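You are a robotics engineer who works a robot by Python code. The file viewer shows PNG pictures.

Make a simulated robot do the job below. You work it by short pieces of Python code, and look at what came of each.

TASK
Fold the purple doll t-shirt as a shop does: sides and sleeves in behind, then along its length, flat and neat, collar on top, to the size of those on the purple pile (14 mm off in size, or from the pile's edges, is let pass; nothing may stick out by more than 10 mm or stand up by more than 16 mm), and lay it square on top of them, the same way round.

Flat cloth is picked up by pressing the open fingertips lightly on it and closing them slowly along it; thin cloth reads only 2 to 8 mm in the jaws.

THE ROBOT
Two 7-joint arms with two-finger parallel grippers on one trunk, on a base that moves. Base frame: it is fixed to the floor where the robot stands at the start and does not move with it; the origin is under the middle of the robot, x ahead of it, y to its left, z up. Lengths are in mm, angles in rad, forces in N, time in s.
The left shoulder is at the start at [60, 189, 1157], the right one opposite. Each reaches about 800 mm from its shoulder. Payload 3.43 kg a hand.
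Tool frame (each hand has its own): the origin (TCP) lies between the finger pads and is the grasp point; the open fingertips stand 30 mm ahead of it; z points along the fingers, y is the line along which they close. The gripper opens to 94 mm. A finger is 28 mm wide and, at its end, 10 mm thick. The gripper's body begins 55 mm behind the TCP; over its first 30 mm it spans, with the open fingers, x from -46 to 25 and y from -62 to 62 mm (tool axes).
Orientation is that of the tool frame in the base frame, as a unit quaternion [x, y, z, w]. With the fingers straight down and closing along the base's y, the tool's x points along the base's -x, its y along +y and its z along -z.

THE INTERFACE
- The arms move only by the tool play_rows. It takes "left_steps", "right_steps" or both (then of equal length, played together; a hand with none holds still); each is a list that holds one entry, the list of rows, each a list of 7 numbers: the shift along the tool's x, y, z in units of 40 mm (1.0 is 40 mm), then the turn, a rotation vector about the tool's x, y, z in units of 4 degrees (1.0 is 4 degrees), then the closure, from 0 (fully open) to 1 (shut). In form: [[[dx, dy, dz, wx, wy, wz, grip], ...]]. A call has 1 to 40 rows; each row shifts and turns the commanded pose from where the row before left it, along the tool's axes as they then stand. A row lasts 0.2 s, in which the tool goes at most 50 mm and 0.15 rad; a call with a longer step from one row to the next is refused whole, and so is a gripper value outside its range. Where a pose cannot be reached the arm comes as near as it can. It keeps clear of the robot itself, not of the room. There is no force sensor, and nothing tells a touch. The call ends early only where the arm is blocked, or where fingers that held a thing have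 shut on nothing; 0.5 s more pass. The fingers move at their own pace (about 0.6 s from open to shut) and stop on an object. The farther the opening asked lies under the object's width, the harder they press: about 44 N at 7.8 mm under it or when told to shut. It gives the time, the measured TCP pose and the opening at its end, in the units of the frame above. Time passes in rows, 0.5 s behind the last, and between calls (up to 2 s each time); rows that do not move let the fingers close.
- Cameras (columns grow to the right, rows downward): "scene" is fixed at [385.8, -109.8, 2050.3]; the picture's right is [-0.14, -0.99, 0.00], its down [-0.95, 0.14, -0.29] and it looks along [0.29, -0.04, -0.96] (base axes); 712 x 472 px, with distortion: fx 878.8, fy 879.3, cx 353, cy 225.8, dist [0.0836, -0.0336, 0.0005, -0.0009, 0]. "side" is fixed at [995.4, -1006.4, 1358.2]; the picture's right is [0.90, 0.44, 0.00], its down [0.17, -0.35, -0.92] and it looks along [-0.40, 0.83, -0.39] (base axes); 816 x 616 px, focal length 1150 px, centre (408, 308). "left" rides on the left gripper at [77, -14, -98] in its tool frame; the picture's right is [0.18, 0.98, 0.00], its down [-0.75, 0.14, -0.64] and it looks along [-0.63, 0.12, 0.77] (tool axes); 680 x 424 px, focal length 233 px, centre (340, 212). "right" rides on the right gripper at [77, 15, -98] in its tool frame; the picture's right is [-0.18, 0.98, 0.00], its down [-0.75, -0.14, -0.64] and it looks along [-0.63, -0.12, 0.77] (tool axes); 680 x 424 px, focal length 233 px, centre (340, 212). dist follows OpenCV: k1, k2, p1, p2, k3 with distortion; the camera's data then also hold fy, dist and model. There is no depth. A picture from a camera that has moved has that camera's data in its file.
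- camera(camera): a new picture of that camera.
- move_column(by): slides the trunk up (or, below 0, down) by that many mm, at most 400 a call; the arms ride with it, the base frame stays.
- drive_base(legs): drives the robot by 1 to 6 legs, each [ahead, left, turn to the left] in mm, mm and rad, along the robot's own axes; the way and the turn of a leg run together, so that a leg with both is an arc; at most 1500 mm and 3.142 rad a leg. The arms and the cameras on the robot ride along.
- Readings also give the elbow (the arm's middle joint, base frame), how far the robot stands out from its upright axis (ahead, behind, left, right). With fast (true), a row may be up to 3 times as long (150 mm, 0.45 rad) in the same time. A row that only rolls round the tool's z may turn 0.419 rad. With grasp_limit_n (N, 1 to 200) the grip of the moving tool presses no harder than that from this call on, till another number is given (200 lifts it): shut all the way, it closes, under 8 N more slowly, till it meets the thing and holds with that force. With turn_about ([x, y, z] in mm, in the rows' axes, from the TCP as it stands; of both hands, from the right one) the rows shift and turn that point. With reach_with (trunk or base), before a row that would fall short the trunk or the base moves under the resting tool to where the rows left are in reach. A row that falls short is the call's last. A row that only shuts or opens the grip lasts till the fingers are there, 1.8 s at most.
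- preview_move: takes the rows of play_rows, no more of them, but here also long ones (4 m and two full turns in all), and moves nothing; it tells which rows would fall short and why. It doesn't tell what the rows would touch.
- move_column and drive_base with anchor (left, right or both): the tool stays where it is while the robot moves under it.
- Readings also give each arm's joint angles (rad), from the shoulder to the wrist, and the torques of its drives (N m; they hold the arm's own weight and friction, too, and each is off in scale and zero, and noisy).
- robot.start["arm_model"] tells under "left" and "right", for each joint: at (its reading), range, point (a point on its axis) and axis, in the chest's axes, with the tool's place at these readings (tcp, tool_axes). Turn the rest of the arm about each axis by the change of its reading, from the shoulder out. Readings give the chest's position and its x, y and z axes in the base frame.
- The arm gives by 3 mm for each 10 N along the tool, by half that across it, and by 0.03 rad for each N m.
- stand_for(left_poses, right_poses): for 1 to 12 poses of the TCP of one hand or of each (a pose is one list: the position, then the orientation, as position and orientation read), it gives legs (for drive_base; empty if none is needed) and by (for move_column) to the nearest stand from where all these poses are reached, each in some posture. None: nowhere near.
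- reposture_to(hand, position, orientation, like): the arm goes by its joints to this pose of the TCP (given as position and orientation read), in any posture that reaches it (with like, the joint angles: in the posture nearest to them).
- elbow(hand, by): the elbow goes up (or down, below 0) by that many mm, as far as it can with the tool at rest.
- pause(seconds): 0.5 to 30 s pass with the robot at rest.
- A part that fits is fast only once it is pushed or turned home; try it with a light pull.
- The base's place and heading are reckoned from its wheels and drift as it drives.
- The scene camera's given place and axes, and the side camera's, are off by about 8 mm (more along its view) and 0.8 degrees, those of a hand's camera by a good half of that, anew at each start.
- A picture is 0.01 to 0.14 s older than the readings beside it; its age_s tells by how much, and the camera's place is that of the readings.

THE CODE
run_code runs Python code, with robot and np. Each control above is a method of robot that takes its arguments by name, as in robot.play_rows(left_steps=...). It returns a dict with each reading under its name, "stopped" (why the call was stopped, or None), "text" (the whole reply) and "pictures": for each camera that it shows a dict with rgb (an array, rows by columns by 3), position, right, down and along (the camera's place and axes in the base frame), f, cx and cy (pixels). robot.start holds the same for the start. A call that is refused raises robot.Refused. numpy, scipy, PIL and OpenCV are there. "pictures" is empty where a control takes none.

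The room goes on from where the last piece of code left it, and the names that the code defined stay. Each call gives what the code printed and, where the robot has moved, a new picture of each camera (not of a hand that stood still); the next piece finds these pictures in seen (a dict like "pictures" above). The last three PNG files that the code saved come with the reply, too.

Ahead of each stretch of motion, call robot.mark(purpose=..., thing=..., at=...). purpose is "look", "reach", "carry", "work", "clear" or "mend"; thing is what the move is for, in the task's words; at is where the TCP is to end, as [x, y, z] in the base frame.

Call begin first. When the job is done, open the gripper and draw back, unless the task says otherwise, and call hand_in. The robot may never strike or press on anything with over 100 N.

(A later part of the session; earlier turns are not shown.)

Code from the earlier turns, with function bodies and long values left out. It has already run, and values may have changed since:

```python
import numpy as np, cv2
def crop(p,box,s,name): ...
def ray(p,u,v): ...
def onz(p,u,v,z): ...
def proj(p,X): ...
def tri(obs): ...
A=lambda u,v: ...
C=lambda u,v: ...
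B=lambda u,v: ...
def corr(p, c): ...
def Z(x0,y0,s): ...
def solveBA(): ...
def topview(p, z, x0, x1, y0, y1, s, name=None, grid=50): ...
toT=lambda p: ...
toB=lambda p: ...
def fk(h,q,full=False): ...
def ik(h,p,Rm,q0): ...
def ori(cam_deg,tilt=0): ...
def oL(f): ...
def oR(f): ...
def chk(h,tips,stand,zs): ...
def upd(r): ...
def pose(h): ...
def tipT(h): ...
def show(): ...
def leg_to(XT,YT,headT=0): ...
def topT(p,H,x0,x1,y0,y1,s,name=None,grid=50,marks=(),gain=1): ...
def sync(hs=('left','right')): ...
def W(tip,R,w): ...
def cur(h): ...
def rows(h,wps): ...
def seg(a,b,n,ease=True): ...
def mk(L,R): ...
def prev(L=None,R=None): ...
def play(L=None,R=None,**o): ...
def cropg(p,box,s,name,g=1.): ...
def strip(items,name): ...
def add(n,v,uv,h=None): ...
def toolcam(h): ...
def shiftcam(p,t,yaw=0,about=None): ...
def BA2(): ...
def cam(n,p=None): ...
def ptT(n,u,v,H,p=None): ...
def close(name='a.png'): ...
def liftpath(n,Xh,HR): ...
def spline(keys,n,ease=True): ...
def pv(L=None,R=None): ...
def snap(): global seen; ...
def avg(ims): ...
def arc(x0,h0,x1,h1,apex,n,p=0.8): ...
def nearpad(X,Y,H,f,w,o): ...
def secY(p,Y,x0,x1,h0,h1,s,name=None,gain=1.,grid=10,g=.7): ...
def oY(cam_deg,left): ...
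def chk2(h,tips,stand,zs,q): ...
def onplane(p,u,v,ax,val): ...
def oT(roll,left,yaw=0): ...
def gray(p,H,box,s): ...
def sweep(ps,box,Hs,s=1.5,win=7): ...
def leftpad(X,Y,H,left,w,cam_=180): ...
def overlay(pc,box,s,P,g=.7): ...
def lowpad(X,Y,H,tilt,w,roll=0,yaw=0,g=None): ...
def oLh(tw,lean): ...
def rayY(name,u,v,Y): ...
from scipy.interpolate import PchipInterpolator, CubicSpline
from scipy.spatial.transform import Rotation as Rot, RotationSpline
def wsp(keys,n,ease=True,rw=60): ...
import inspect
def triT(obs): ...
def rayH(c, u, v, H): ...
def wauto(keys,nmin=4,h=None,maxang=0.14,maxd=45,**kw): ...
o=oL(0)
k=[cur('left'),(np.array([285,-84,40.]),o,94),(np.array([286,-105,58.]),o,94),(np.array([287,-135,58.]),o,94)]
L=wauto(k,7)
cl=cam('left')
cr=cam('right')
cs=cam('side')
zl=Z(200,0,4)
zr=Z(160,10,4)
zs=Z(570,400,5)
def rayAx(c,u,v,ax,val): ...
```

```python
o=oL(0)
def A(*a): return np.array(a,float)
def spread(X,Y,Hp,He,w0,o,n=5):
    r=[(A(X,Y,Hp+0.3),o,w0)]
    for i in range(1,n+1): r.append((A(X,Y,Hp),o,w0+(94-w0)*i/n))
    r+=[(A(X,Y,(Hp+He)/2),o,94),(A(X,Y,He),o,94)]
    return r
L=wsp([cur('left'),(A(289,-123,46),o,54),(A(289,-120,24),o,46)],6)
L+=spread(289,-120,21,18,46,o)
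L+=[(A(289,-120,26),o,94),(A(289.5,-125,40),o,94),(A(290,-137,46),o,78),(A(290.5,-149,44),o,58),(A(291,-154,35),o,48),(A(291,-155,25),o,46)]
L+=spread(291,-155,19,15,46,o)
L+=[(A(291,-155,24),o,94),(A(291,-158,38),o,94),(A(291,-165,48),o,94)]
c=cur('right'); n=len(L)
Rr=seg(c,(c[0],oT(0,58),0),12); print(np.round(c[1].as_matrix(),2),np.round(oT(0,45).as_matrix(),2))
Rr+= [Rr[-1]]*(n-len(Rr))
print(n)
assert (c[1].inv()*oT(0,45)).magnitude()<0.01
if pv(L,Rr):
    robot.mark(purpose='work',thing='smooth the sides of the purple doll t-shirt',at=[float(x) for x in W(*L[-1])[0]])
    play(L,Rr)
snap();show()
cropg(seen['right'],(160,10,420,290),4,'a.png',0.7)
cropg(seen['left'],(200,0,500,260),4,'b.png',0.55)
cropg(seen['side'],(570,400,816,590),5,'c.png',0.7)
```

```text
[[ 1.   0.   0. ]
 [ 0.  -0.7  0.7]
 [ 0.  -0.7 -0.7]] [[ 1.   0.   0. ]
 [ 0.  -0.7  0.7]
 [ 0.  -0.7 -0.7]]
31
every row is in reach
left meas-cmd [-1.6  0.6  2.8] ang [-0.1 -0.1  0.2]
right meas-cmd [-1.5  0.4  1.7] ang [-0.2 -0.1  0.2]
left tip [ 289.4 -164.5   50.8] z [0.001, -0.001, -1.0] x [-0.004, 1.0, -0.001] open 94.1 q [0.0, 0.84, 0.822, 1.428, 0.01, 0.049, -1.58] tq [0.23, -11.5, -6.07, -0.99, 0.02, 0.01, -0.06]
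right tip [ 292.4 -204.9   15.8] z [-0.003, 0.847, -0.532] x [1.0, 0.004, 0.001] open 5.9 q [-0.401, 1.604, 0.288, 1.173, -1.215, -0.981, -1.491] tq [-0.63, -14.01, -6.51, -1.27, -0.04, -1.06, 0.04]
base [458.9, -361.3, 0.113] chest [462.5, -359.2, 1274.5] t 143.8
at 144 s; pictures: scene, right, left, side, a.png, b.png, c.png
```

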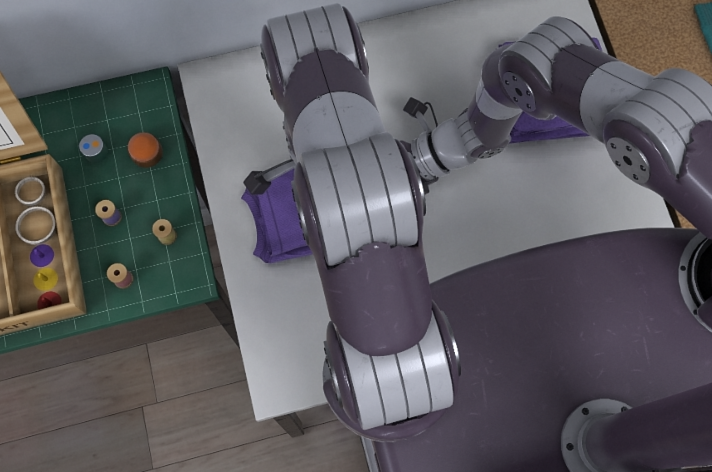

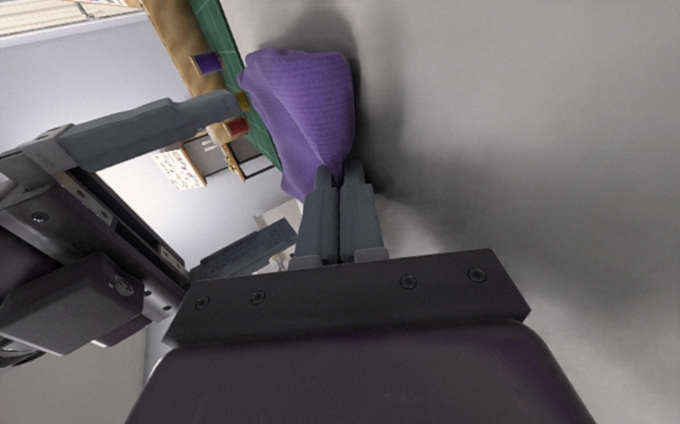

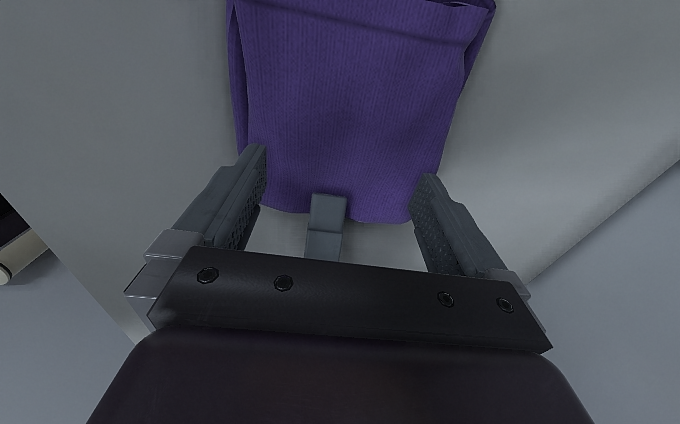

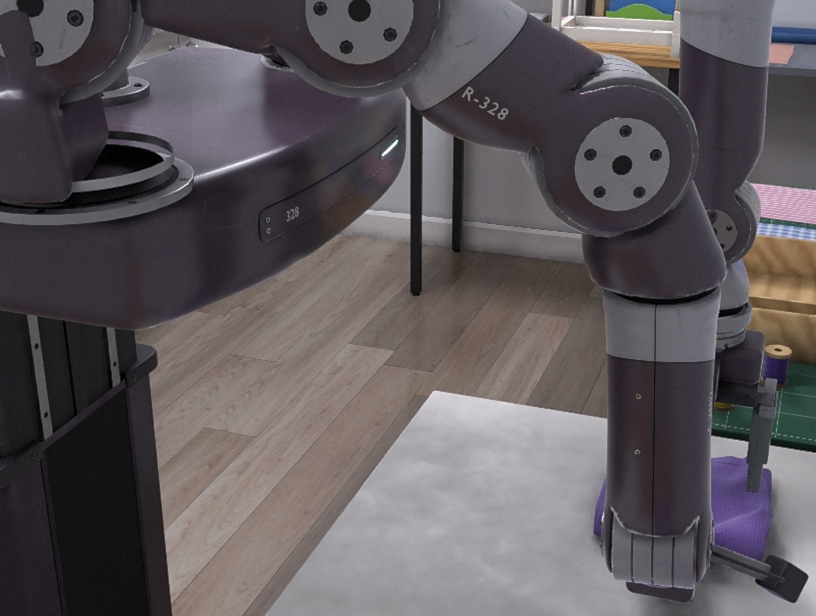

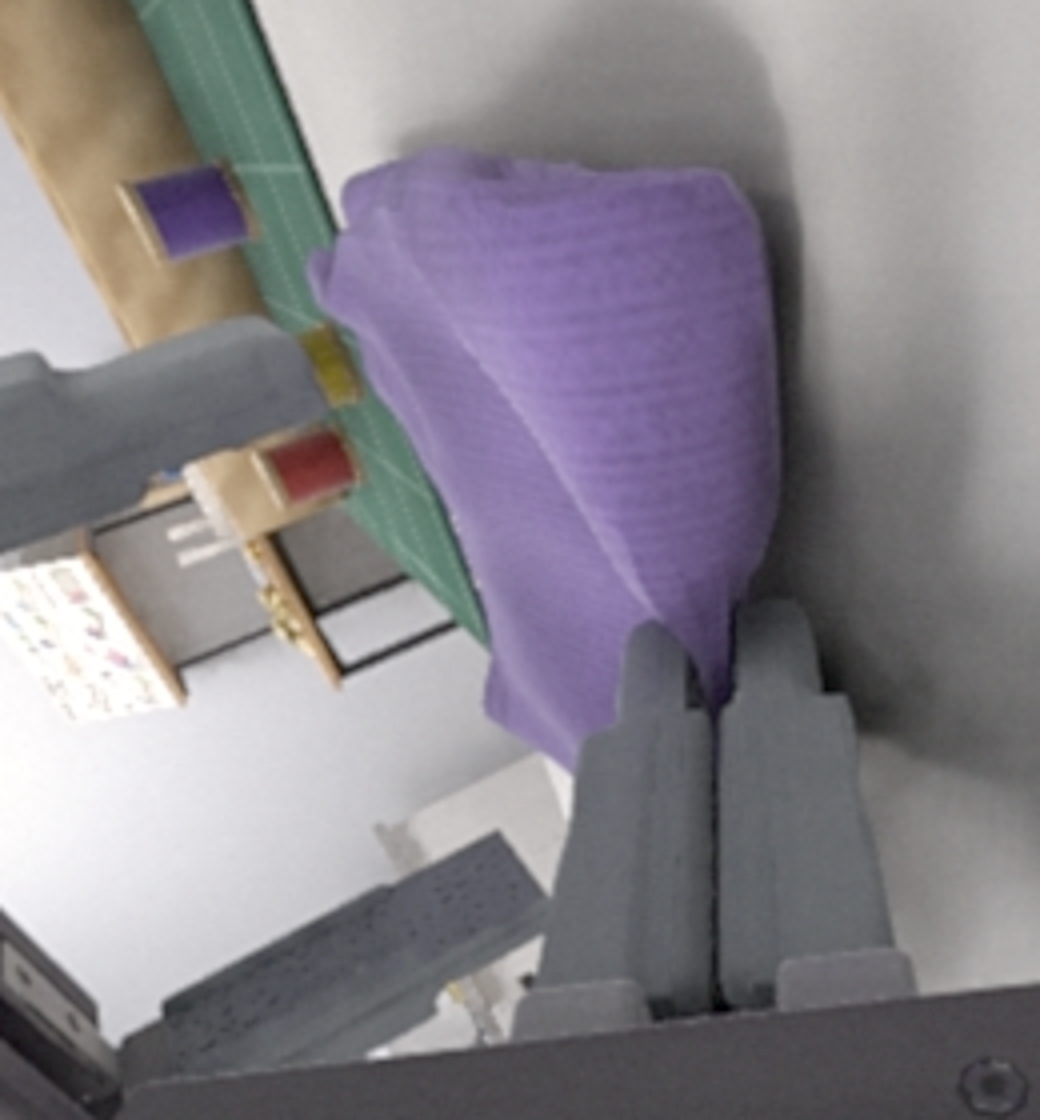

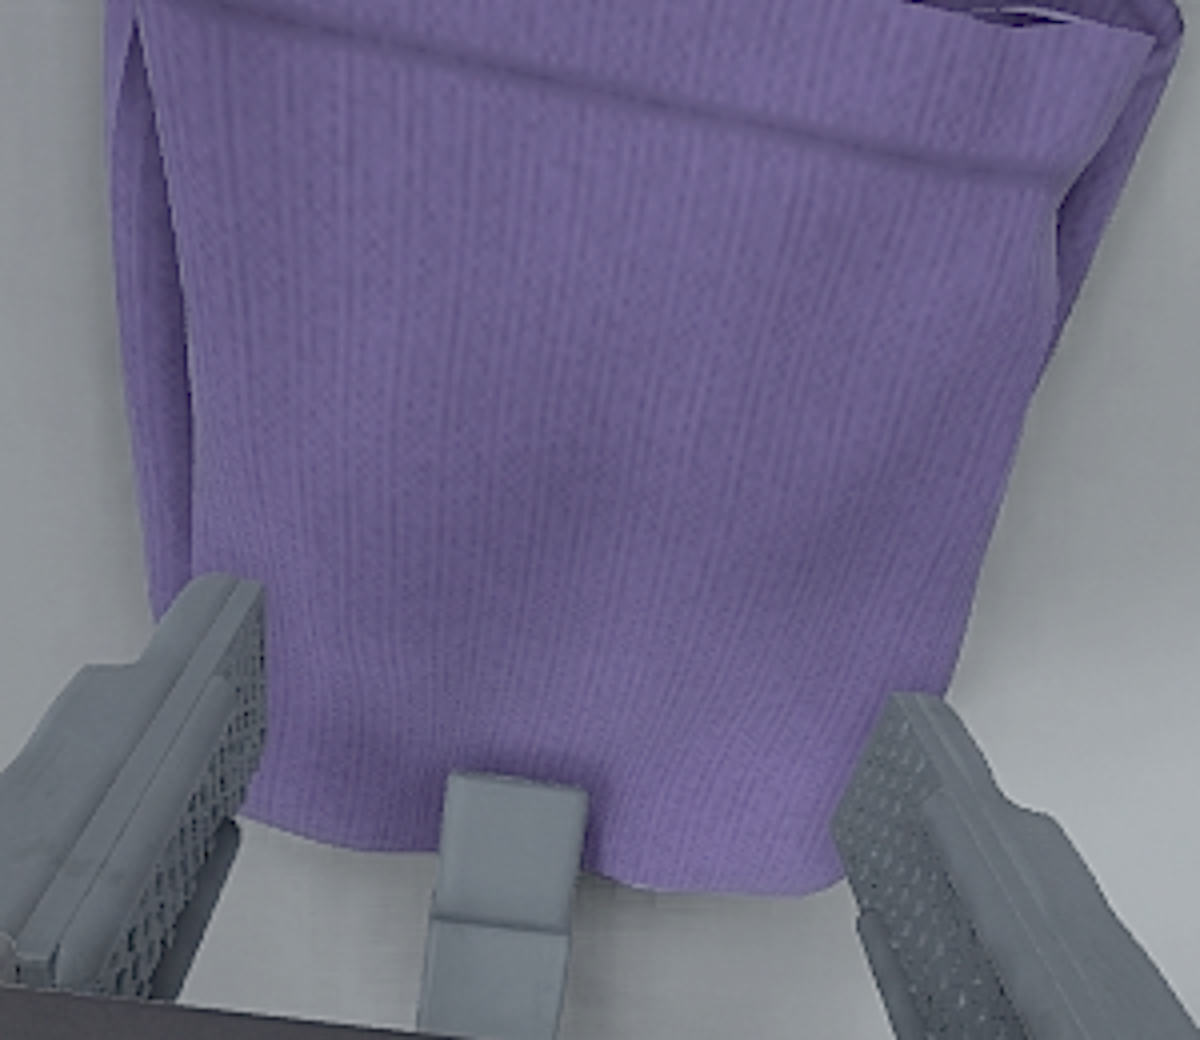

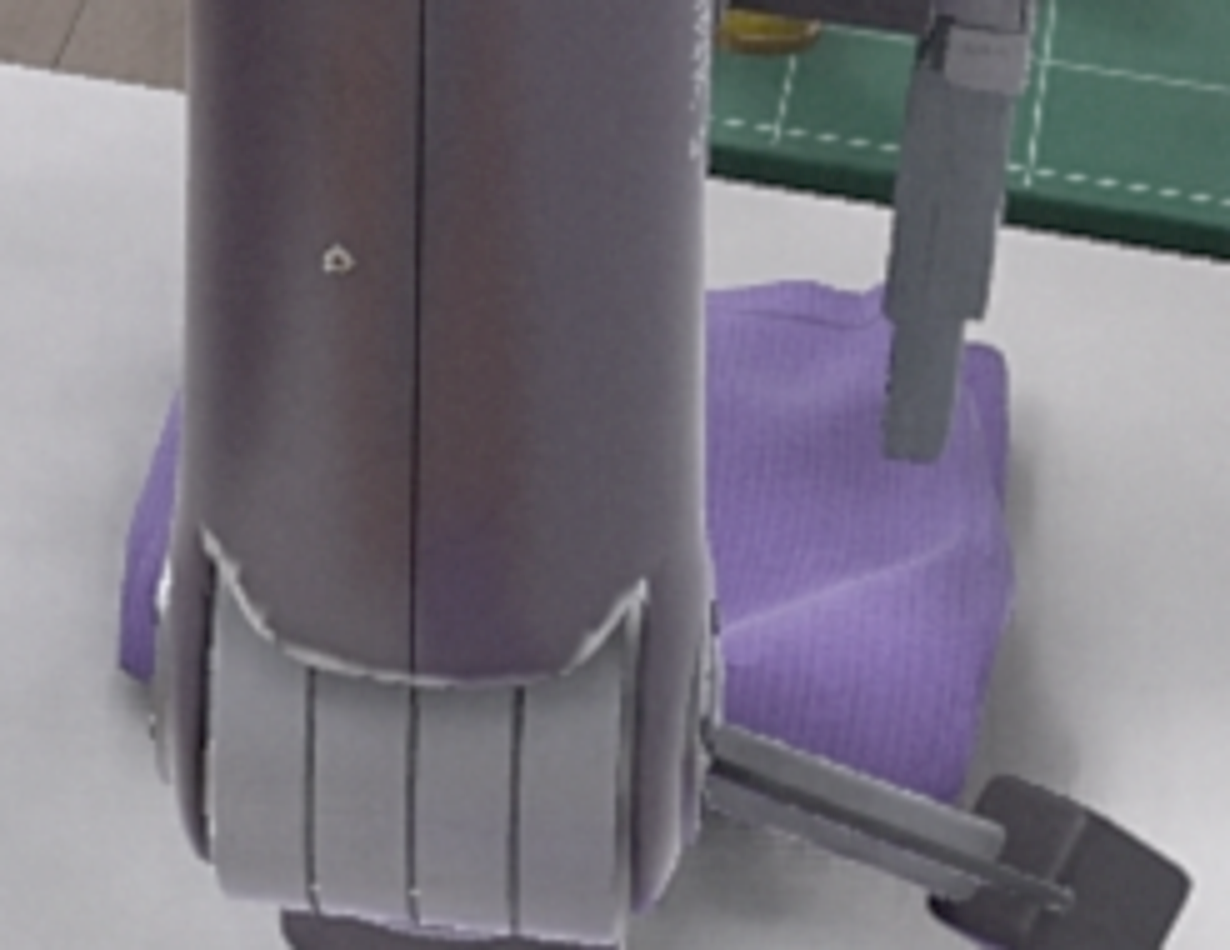

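```python
o8=Rot.from_euler('x',-8,degrees=True)*oL(0)
print(np.round(o8.apply([0,0,1]),2))
L=wsp([cur('left'),(A(290,-192,48),o8,70),(A(289,-200,38),o8,60),(A(289,-201,22),o8,60)],8)
L+=spread(289,-201,17,13,60,o8,n=4)
L+=[(A(289,-201,22),o8,94),(A(292,-199,34),o8,94),(A(297,-197,42),o8,94)]
if pv(L,None):
    robot.mark(purpose='work',thing='press the fold of the purple doll t-shirt',at=[float(x) for x in W(*L[-1])[0]])
    play(L,None)
snap();show()
cropg(seen['right'],(160,10,420,290),4,'a.png',0.7)
cropg(seen['left'],(200,0,500,260),4,'b.png',0.55)
cropg(seen['side'],(570,400,816,590),5,'c.png',0.7)
```

```text
[ 0.  -0.1 -1. ]
every row is in reach
left meas-cmd [-1.7  0.9  2.2] ang [-0.1  0.1  0.1]
left tip [ 295.3 -196.2   44.2] z [-0.002, -0.141, -0.99] x [-0.001, 0.99, -0.141] open 94.1 q [0.003, 0.686, 1.192, 1.066, 0.63, 0.241, -2.19] tq [-0.07, -10.47, -6.1, -1.31, -0.01, 0.12, 0.02]
right tip [ 292.4 -204.9   15.9] z [-0.003, 0.847, -0.532] x [1.0, 0.004, 0.001] open 5.9 q [-0.401, 1.578, 0.323, 1.162, -1.216, -0.981, -1.487] tq [-0.94, -13.91, -6.58, -1.2, 0.01, -1.01, -0.01]
base [458.9, -361.3, 0.113] chest [462.8, -359.2, 1271.5] t 152.8
at 153 s; pictures: scene, left, side, a.png, b.png, c.png
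```

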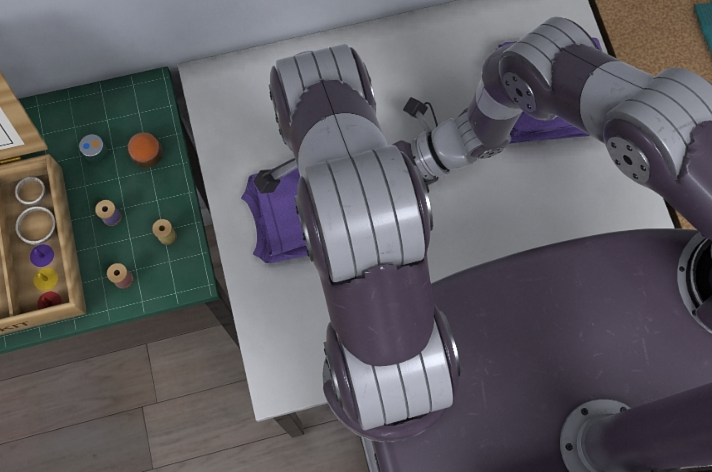

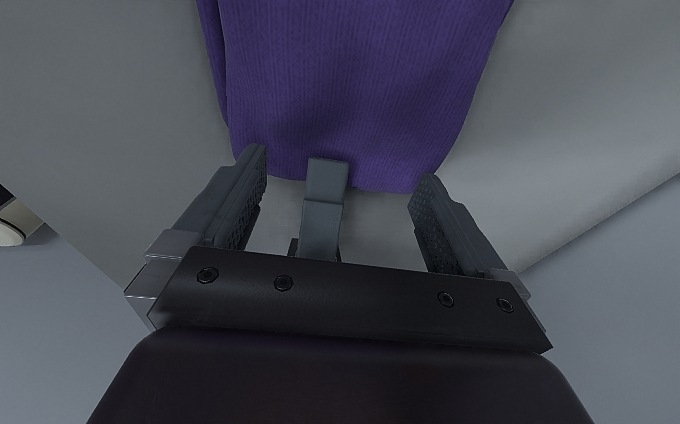

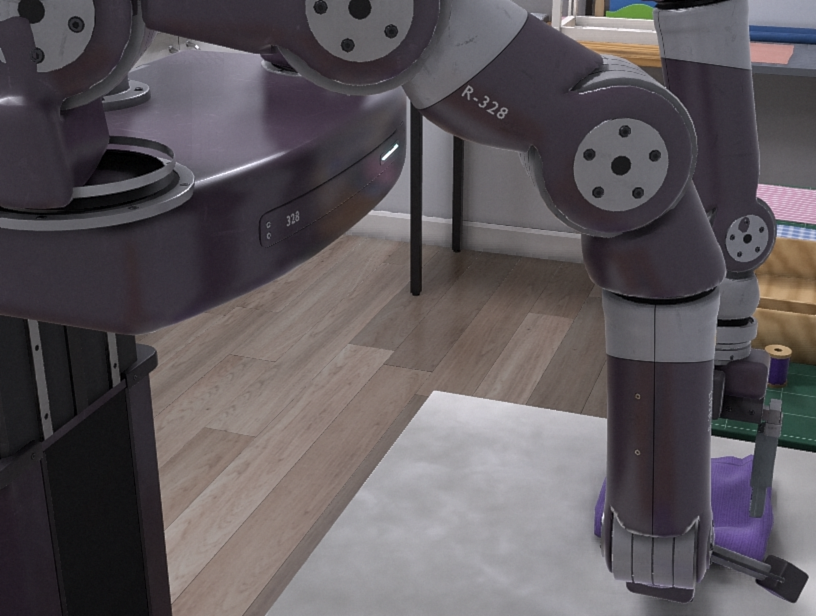

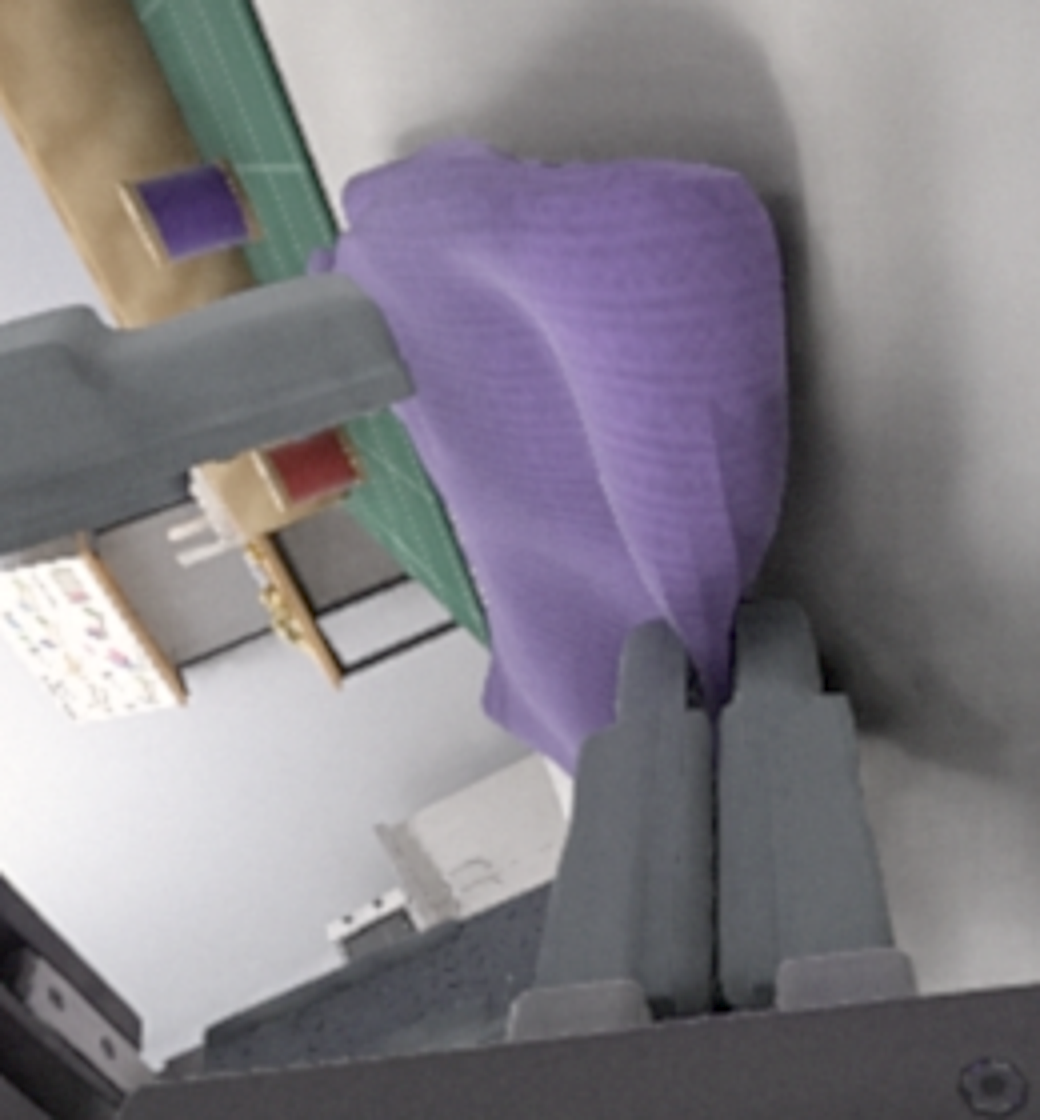

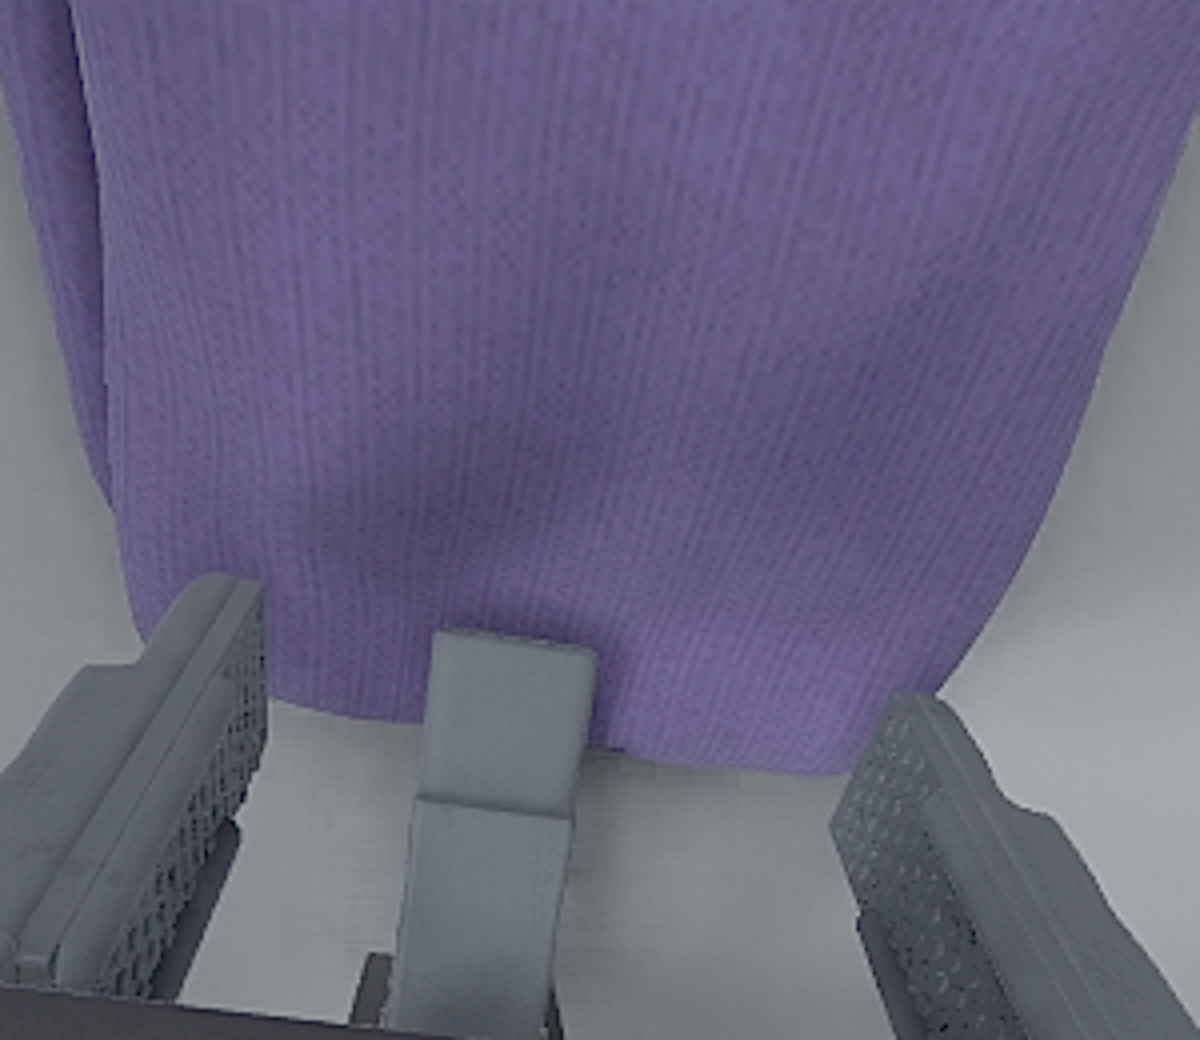

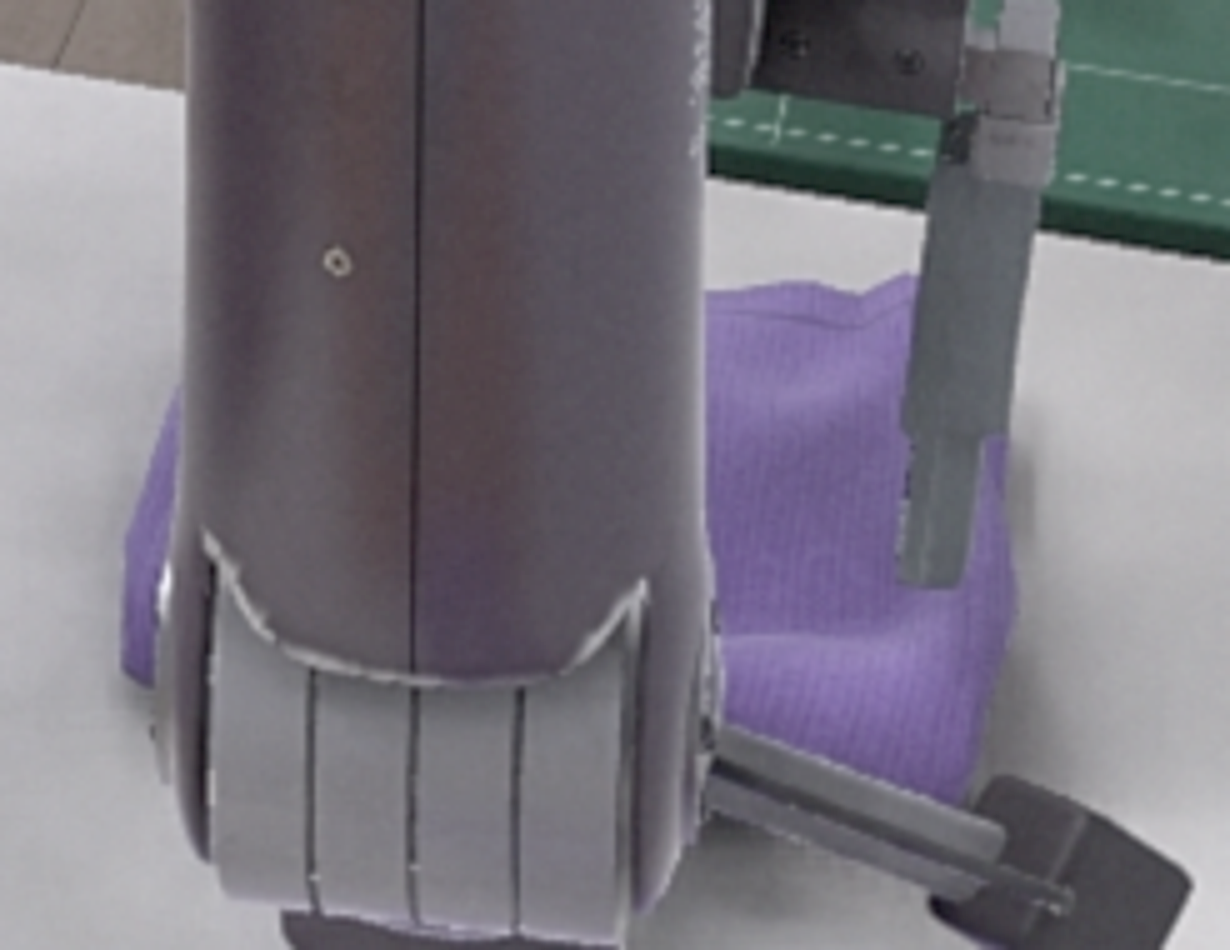

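```python
cl=cam('left');cr=cam('right');cs=cam('side')
print(rayH(cr,340,212,0),toT(cr['position'])-[0,0,777],toT(cl['position'])-[0,0,777])
for p in [(470,262),(540,320),(575,400),(600,480),(640,570)]: print('Rtop',p,[rayAx(cr,*zr(*p),1,Y).tolist() for Y in (-190,-200,-210)])
for p in [(740,175),(775,230),(788,400),(770,540)]: print('Rnose',p,[np.round(rayH(cr,*zr(*p),H),1).tolist() for H in (3,10)])
for p in [(275,697),(350,717),(420,722),(600,747),(700,768),(830,773),(940,690),(1040,520),(1110,340),(1195,120),(140,635),(112,500),(100,150),(0,80)]: print('L',p,[np.round(rayH(cl,*zl(*p),H),1).tolist() for H in (10,20,30)])
for p in [(720,635),(800,640),(900,640),(1015,590),(975,780),(125,665),(128,540)]: print('S',p,[np.round(rayH(cs,*zs(*p),H),1).tolist() for H in (10,20,30)])
topT(cam('scene'),15,180,420,-200,0,4,'a.png',grid=20,gain=1.3)
```

```text
[ 224.3 -156.    -0. ] [ 371.8 -321.2   74.1] [ 279.  -103.5  157.4]
Rtop (470, 262) [[355.4, -190.0, 31.8], [356.7, -200.0, 35.0], [357.9, -210.0, 38.2]]
Rtop (540, 320) [[346.9, -190.0, 24.8], [348.8, -200.0, 28.6], [350.7, -210.0, 32.3]]
Rtop (575, 400) [[335.9, -190.0, 22.9], [338.7, -200.0, 26.8], [341.4, -210.0, 30.7]]
Rtop (600, 480) [[324.2, -190.0, 22.4], [327.8, -200.0, 26.3], [331.4, -210.0, 30.3]]
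Rtop (640, 570) [[308.4, -190.0, 19.7], [313.2, -200.0, 23.8], [318.1, -210.0, 28.0]]
Rnose (740, 175) [[358.5, -209.5, 3.0], [359.8, -220.5, 10.0]]
Rnose (775, 230) [[353.0, -215.3, 3.0], [354.8, -225.8, 10.0]]
Rnose (788, 400) [[333.4, -213.5, 3.0], [337.1, -224.1, 10.0]]
Rnose (770, 540) [[310.9, -203.7, 3.0], [316.9, -215.2, 10.0]]
L (275, 697) [[241.1, -231.9, 10.0], [243.6, -223.2, 20.0], [246.2, -214.5, 30.0]]
L (350, 717) [[256.1, -234.1, 10.0], [257.6, -225.2, 20.0], [259.2, -216.4, 30.0]]
L (420, 722) [[270.3, -232.5, 10.0], [270.9, -223.8, 20.0], [271.5, -215.0, 30.0]]
L (600, 747) [[308.1, -231.7, 10.0], [306.1, -223.0, 20.0], [304.1, -214.3, 30.0]]
L (700, 768) [[330.3, -233.2, 10.0], [326.8, -224.4, 20.0], [323.4, -215.6, 30.0]]
L (830, 773) [[358.0, -229.0, 10.0], [352.6, -220.4, 20.0], [347.3, -211.9, 30.0]]
L (940, 690) [[370.2, -203.6, 10.0], [364.0, -196.8, 20.0], [357.8, -190.0, 30.0]]
L (1040, 520) [[369.4, -167.2, 10.0], [363.3, -162.9, 20.0], [357.1, -158.6, 30.0]]
L (1110, 340) [[363.7, -139.7, 10.0], [358.0, -137.3, 20.0], [352.2, -134.8, 30.0]]
L (1195, 120) [[358.5, -114.7, 10.0], [353.1, -113.9, 20.0], [347.7, -113.2, 30.0]]
L (140, 635) [[216.3, -221.7, 10.0], [220.5, -213.7, 20.0], [224.8, -205.7, 30.0]]
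L (112, 500) [[215.6, -194.2, 10.0], [219.9, -188.0, 20.0], [224.2, -181.9, 30.0]]
L (100, 150) [[222.3, -143.9, 10.0], [226.2, -141.2, 20.0], [230.0, -138.4, 30.0]]
L (0, 80) [[211.3, -138.8, 10.0], [215.9, -136.4, 20.0], [220.5, -134.0, 30.0]]
S (720, 635) [[317.8, -178.2, 10.0], [318.5, -193.7, 20.0], [319.2, -209.3, 30.0]]
S (800, 640) [[331.0, -175.1, 10.0], [331.5, -190.8, 20.0], [332.0, -206.4, 30.0]]
S (900, 640) [[347.3, -169.4, 10.0], [347.5, -185.1, 20.0], [347.7, -200.8, 30.0]]
S (1015, 590) [[365.1, -146.8, 10.0], [365.0, -162.9, 20.0], [364.9, -179.0, 30.0]]
S (975, 780) [[362.5, -207.7, 10.0], [362.4, -222.8, 20.0], [362.4, -237.8, 30.0]]
S (125, 665) [[222.2, -221.4, 10.0], [224.6, -236.2, 20.0], [227.0, -251.0, 30.0]]
S (128, 540) [[214.9, -182.5, 10.0], [217.4, -198.0, 20.0], [219.9, -213.5, 30.0]]
at 153 s; pictures: a.png
```

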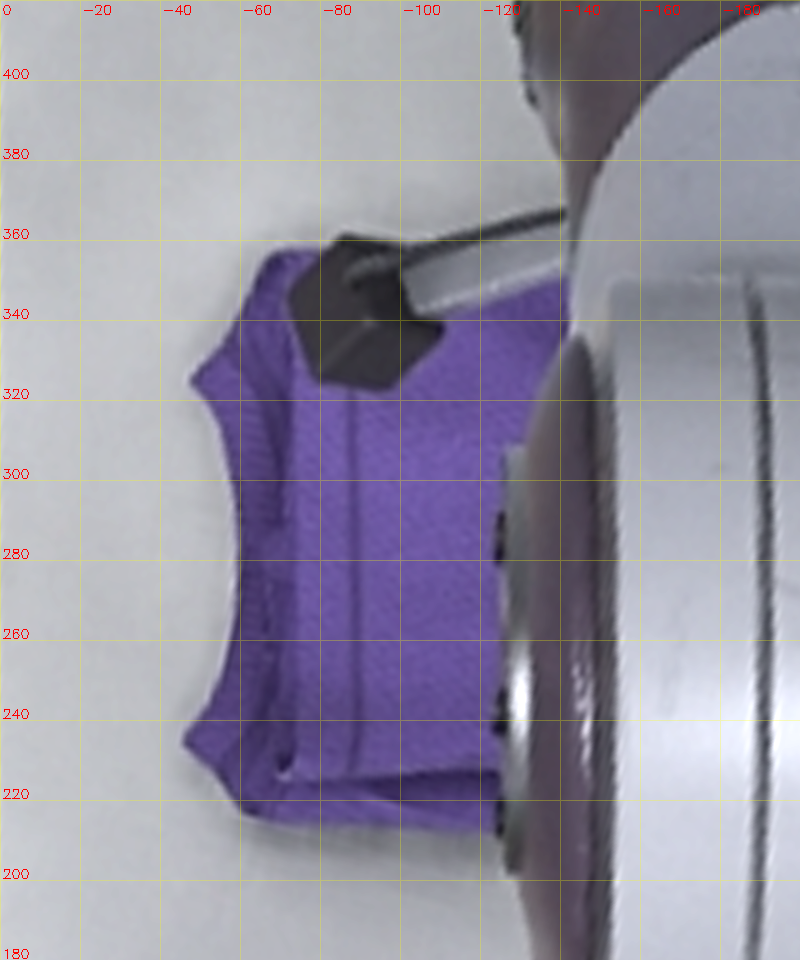

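```python
o=oL(0)
def lean(a,base=None): return Rot.from_euler('x',-a,degrees=True)*(oL(0) if base is None else base)
L=wsp([cur('left'),(A(302,-180,40),lean(2),94),(A(303,-176,26),o,94),(A(303,-176,12),o,94)],7)
L+=wsp([L[-1],(A(303,-175,32),o,94),(A(291,-142,44),o,94),(A(281,-112,34),o,94),(A(280,-110,15),o,94)],10)
L+=wsp([L[-1],(A(280,-109,33),o,94),(A(280,-95,42),o,94),(A(280,-82,33),o,94),(A(280,-81,13),o,94)],9)
L2=wauto([L[-1],(A(280,-81,45),o,94),(A(278,-78,120),lean(14),94),(A(275,-80,200),lean(32),94)],10)
print(len(L),len(L2))
if pv(L+L2,None):
    robot.mark(purpose='work',thing='pat the side creases of the purple doll t-shirt',at=[float(x) for x in W(*L[-1])[0]])
    play(L,None)
    robot.mark(purpose='clear',thing='purple doll t-shirt',at=[float(x) for x in W(*L2[-1])[0]])
    play(L2,None)
snap();show()
P4={k:dict(v) for k,v in seen.items()}
cropg(seen['right'],(160,10,420,290),4,'a.png',0.7)
cropg(seen['left'],(240,20,440,200),6,'b.png',0.55)
cropg(seen['side'],(570,400,816,590),5,'c.png',0.7)
```

```text
26 10
every row is in reach
left meas-cmd [-2.   0.9  2.4] ang [ 0.2 -0.   0. ]
left meas-cmd [-2.3  1.   3. ] ang [0.1 0.  0.2]
left tip [272.7 -78.9 202.9] z [0.002, -0.529, -0.849] x [-0.003, 0.849, -0.529] open 94.1 q [0.6, 0.414, 0.97, 1.33, 0.613, 0.862, -2.676] tq [0.63, -10.14, -8.09, -2.5, 0.3, 0.58, -0.09]
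right tip [ 292.4 -204.8   15.9] z [-0.002, 0.847, -0.532] x [1.0, 0.002, 0.0] open 5.9 q [-0.4, 1.578, 0.323, 1.161, -1.218, -0.981, -1.485] tq [-0.83, -13.56, -6.8, -1.43, 0.01, -1.0, 0.0]
base [458.9, -361.3, 0.113] chest [462.4, -358.7, 1271.5] t 161.0
at 161 s; pictures: scene, left, side, a.png, b.png, c.png
```

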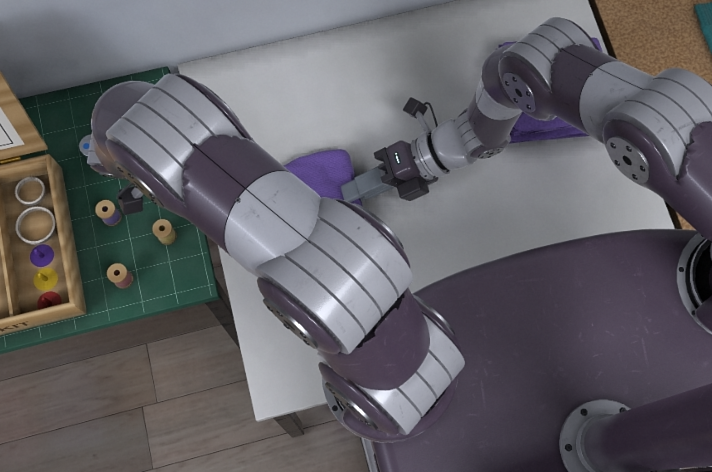

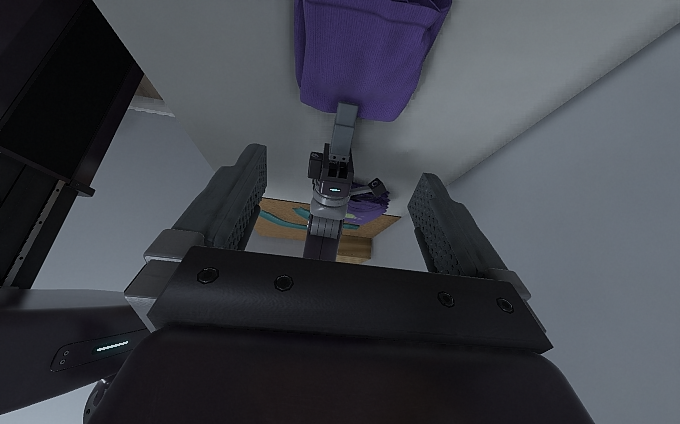

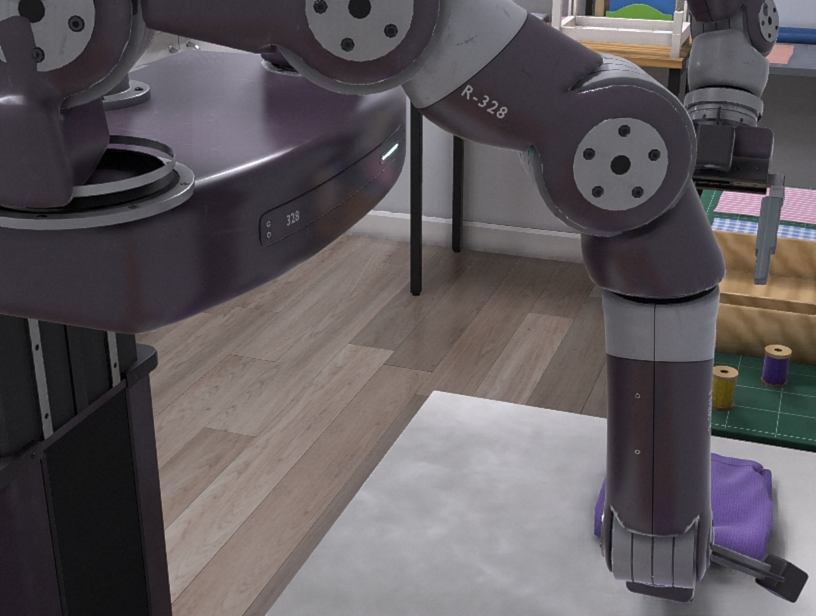

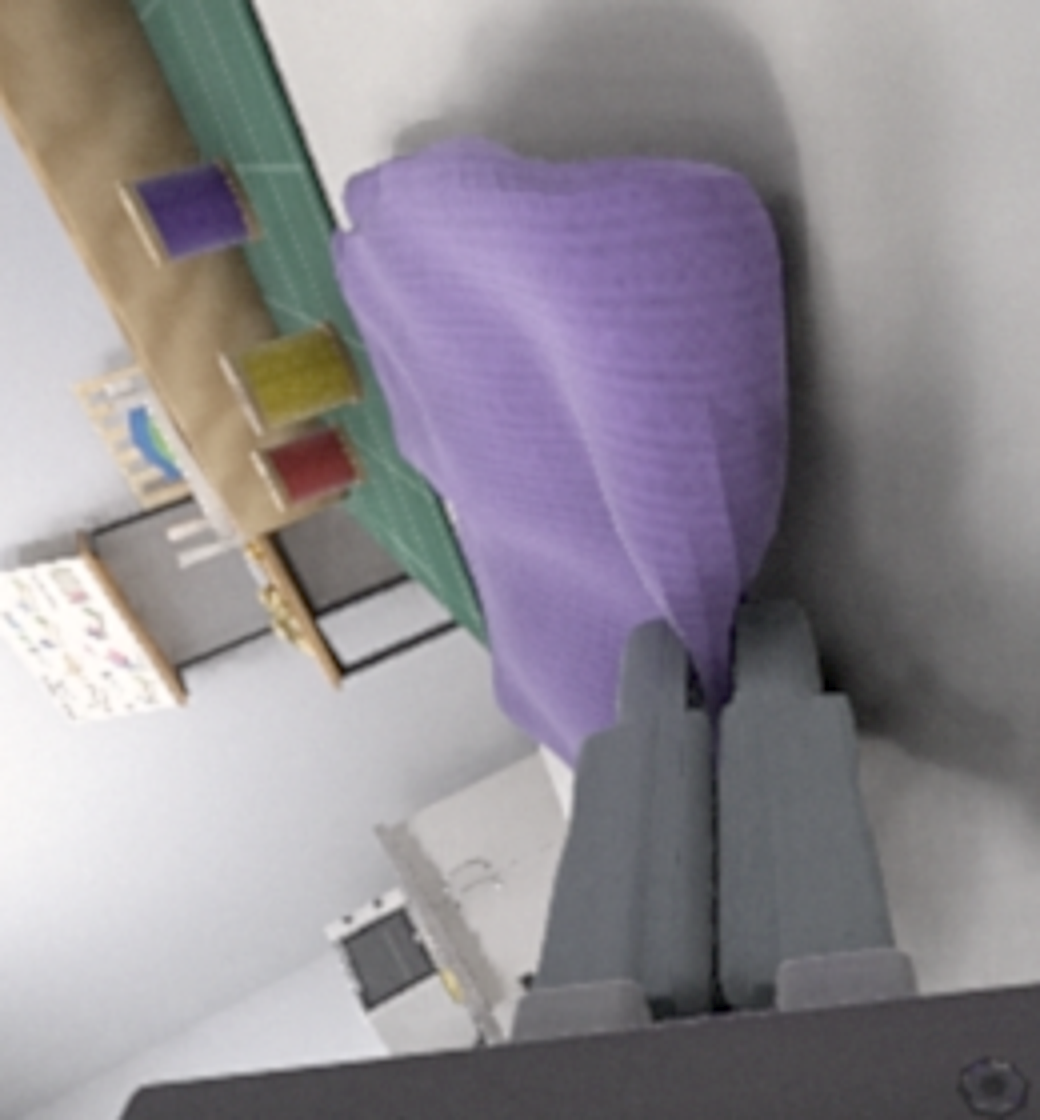

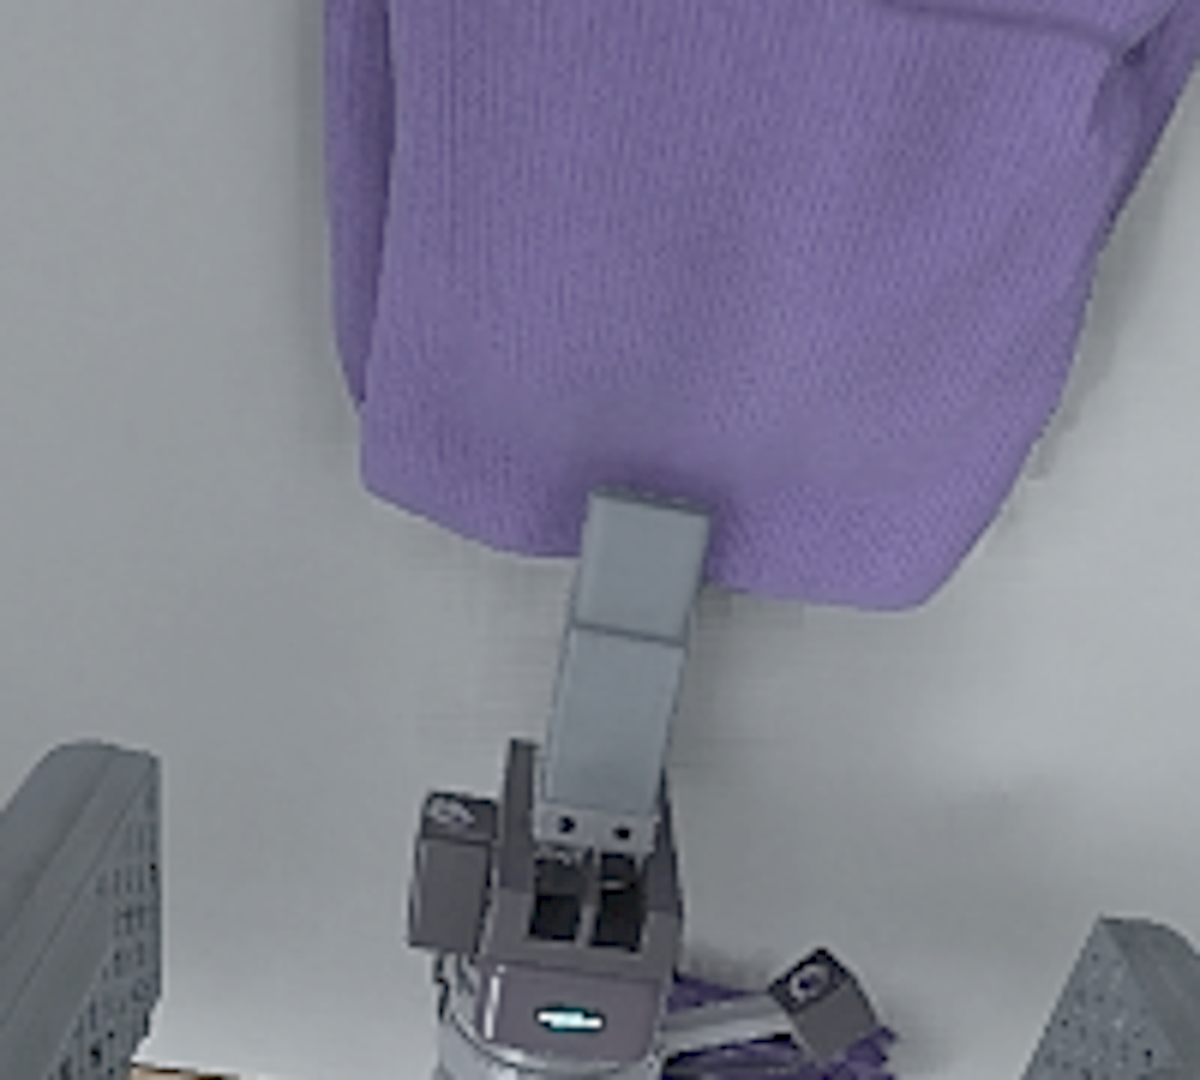

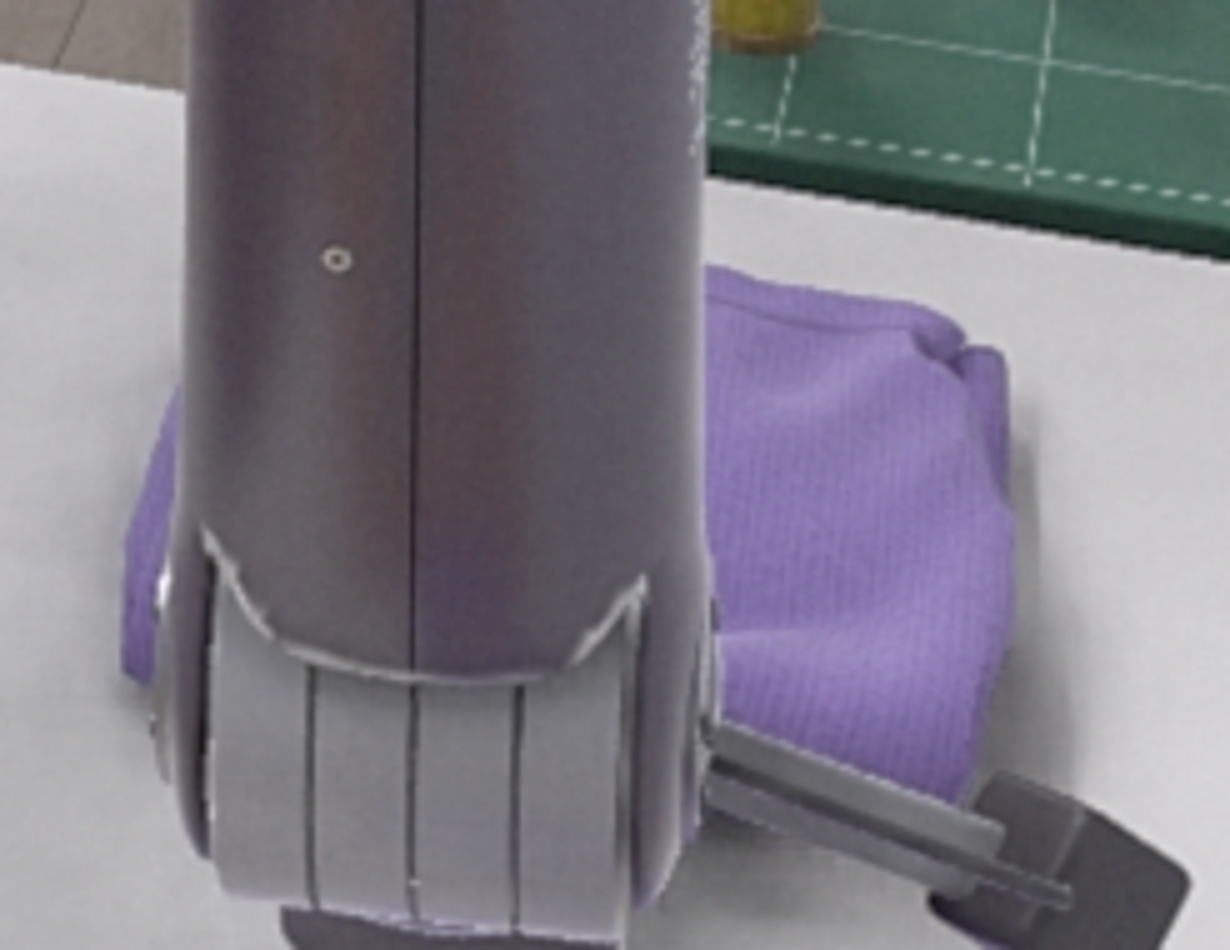

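```python
def path(keys,n,ease=True,wts=None):
    K=np.array(keys,float)  # X,Y,H,roll,tilt,yaw
    w=np.array([1,1,1,1.2,1.5,1.5]); d=np.r_[0,np.cumsum(np.linalg.norm(np.diff(K,axis=0)*w,axis=1))]; d/=d[-1]
    f=PchipInterpolator(d,K); out=[]
    for i in range(1,n+1):
        u=i/n; e=(0.6*u*u*(3-2*u)+0.4*u) if ease else u
        k=f(e); out.append((k[:3].copy(),oT(k[3],k[4],k[5]),0))
    return out
c=cur('right'); print(c[0])
K1=[(*c[0],0,58,0),(294.5,-214,50,0,51,0),(296,-230,100,0,37,0),(300,-252,160,0,23,0),(305,-275,205,0,17,0)]
K2=[K1[-1],(320,-320,235,-45,17,-2),(340,-370,245,-100,17,-5),(365,-425,248,-155,17,-7),(380,-462,248,-180,17,-8)]
K3=[K2[-1],(379,-500,222,-180,24,-8),(372,-560,165,-180,43,-8),(366,-603,105,-180,56,-8),(363.3,-620,74,-180,60,-8)]
for r in (0,-45,-90,-135,-180): print(r,np.round(oT(r,17,-8).as_matrix()[:,0],2),np.round(oT(r,17,-8).as_matrix()[:,2],2))
allp=path(K1,8)+path(K2,16)+path(K3,14)
print(pv(None,allp))
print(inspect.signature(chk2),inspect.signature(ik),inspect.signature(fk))
print(robot.start['arm_model']['right'].keys() if isinstance(robot.start['arm_model']['right'],dict) else robot.start['arm_model']['right'])
```

```text
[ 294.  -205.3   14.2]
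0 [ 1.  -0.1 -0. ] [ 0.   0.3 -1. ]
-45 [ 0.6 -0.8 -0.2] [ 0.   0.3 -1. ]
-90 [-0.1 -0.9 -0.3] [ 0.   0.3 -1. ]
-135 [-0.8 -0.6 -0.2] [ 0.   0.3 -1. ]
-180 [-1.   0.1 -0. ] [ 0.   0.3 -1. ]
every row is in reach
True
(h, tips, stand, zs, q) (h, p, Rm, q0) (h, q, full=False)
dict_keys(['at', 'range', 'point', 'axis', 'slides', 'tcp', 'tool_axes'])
at 161 s; pictures: scene, side
```

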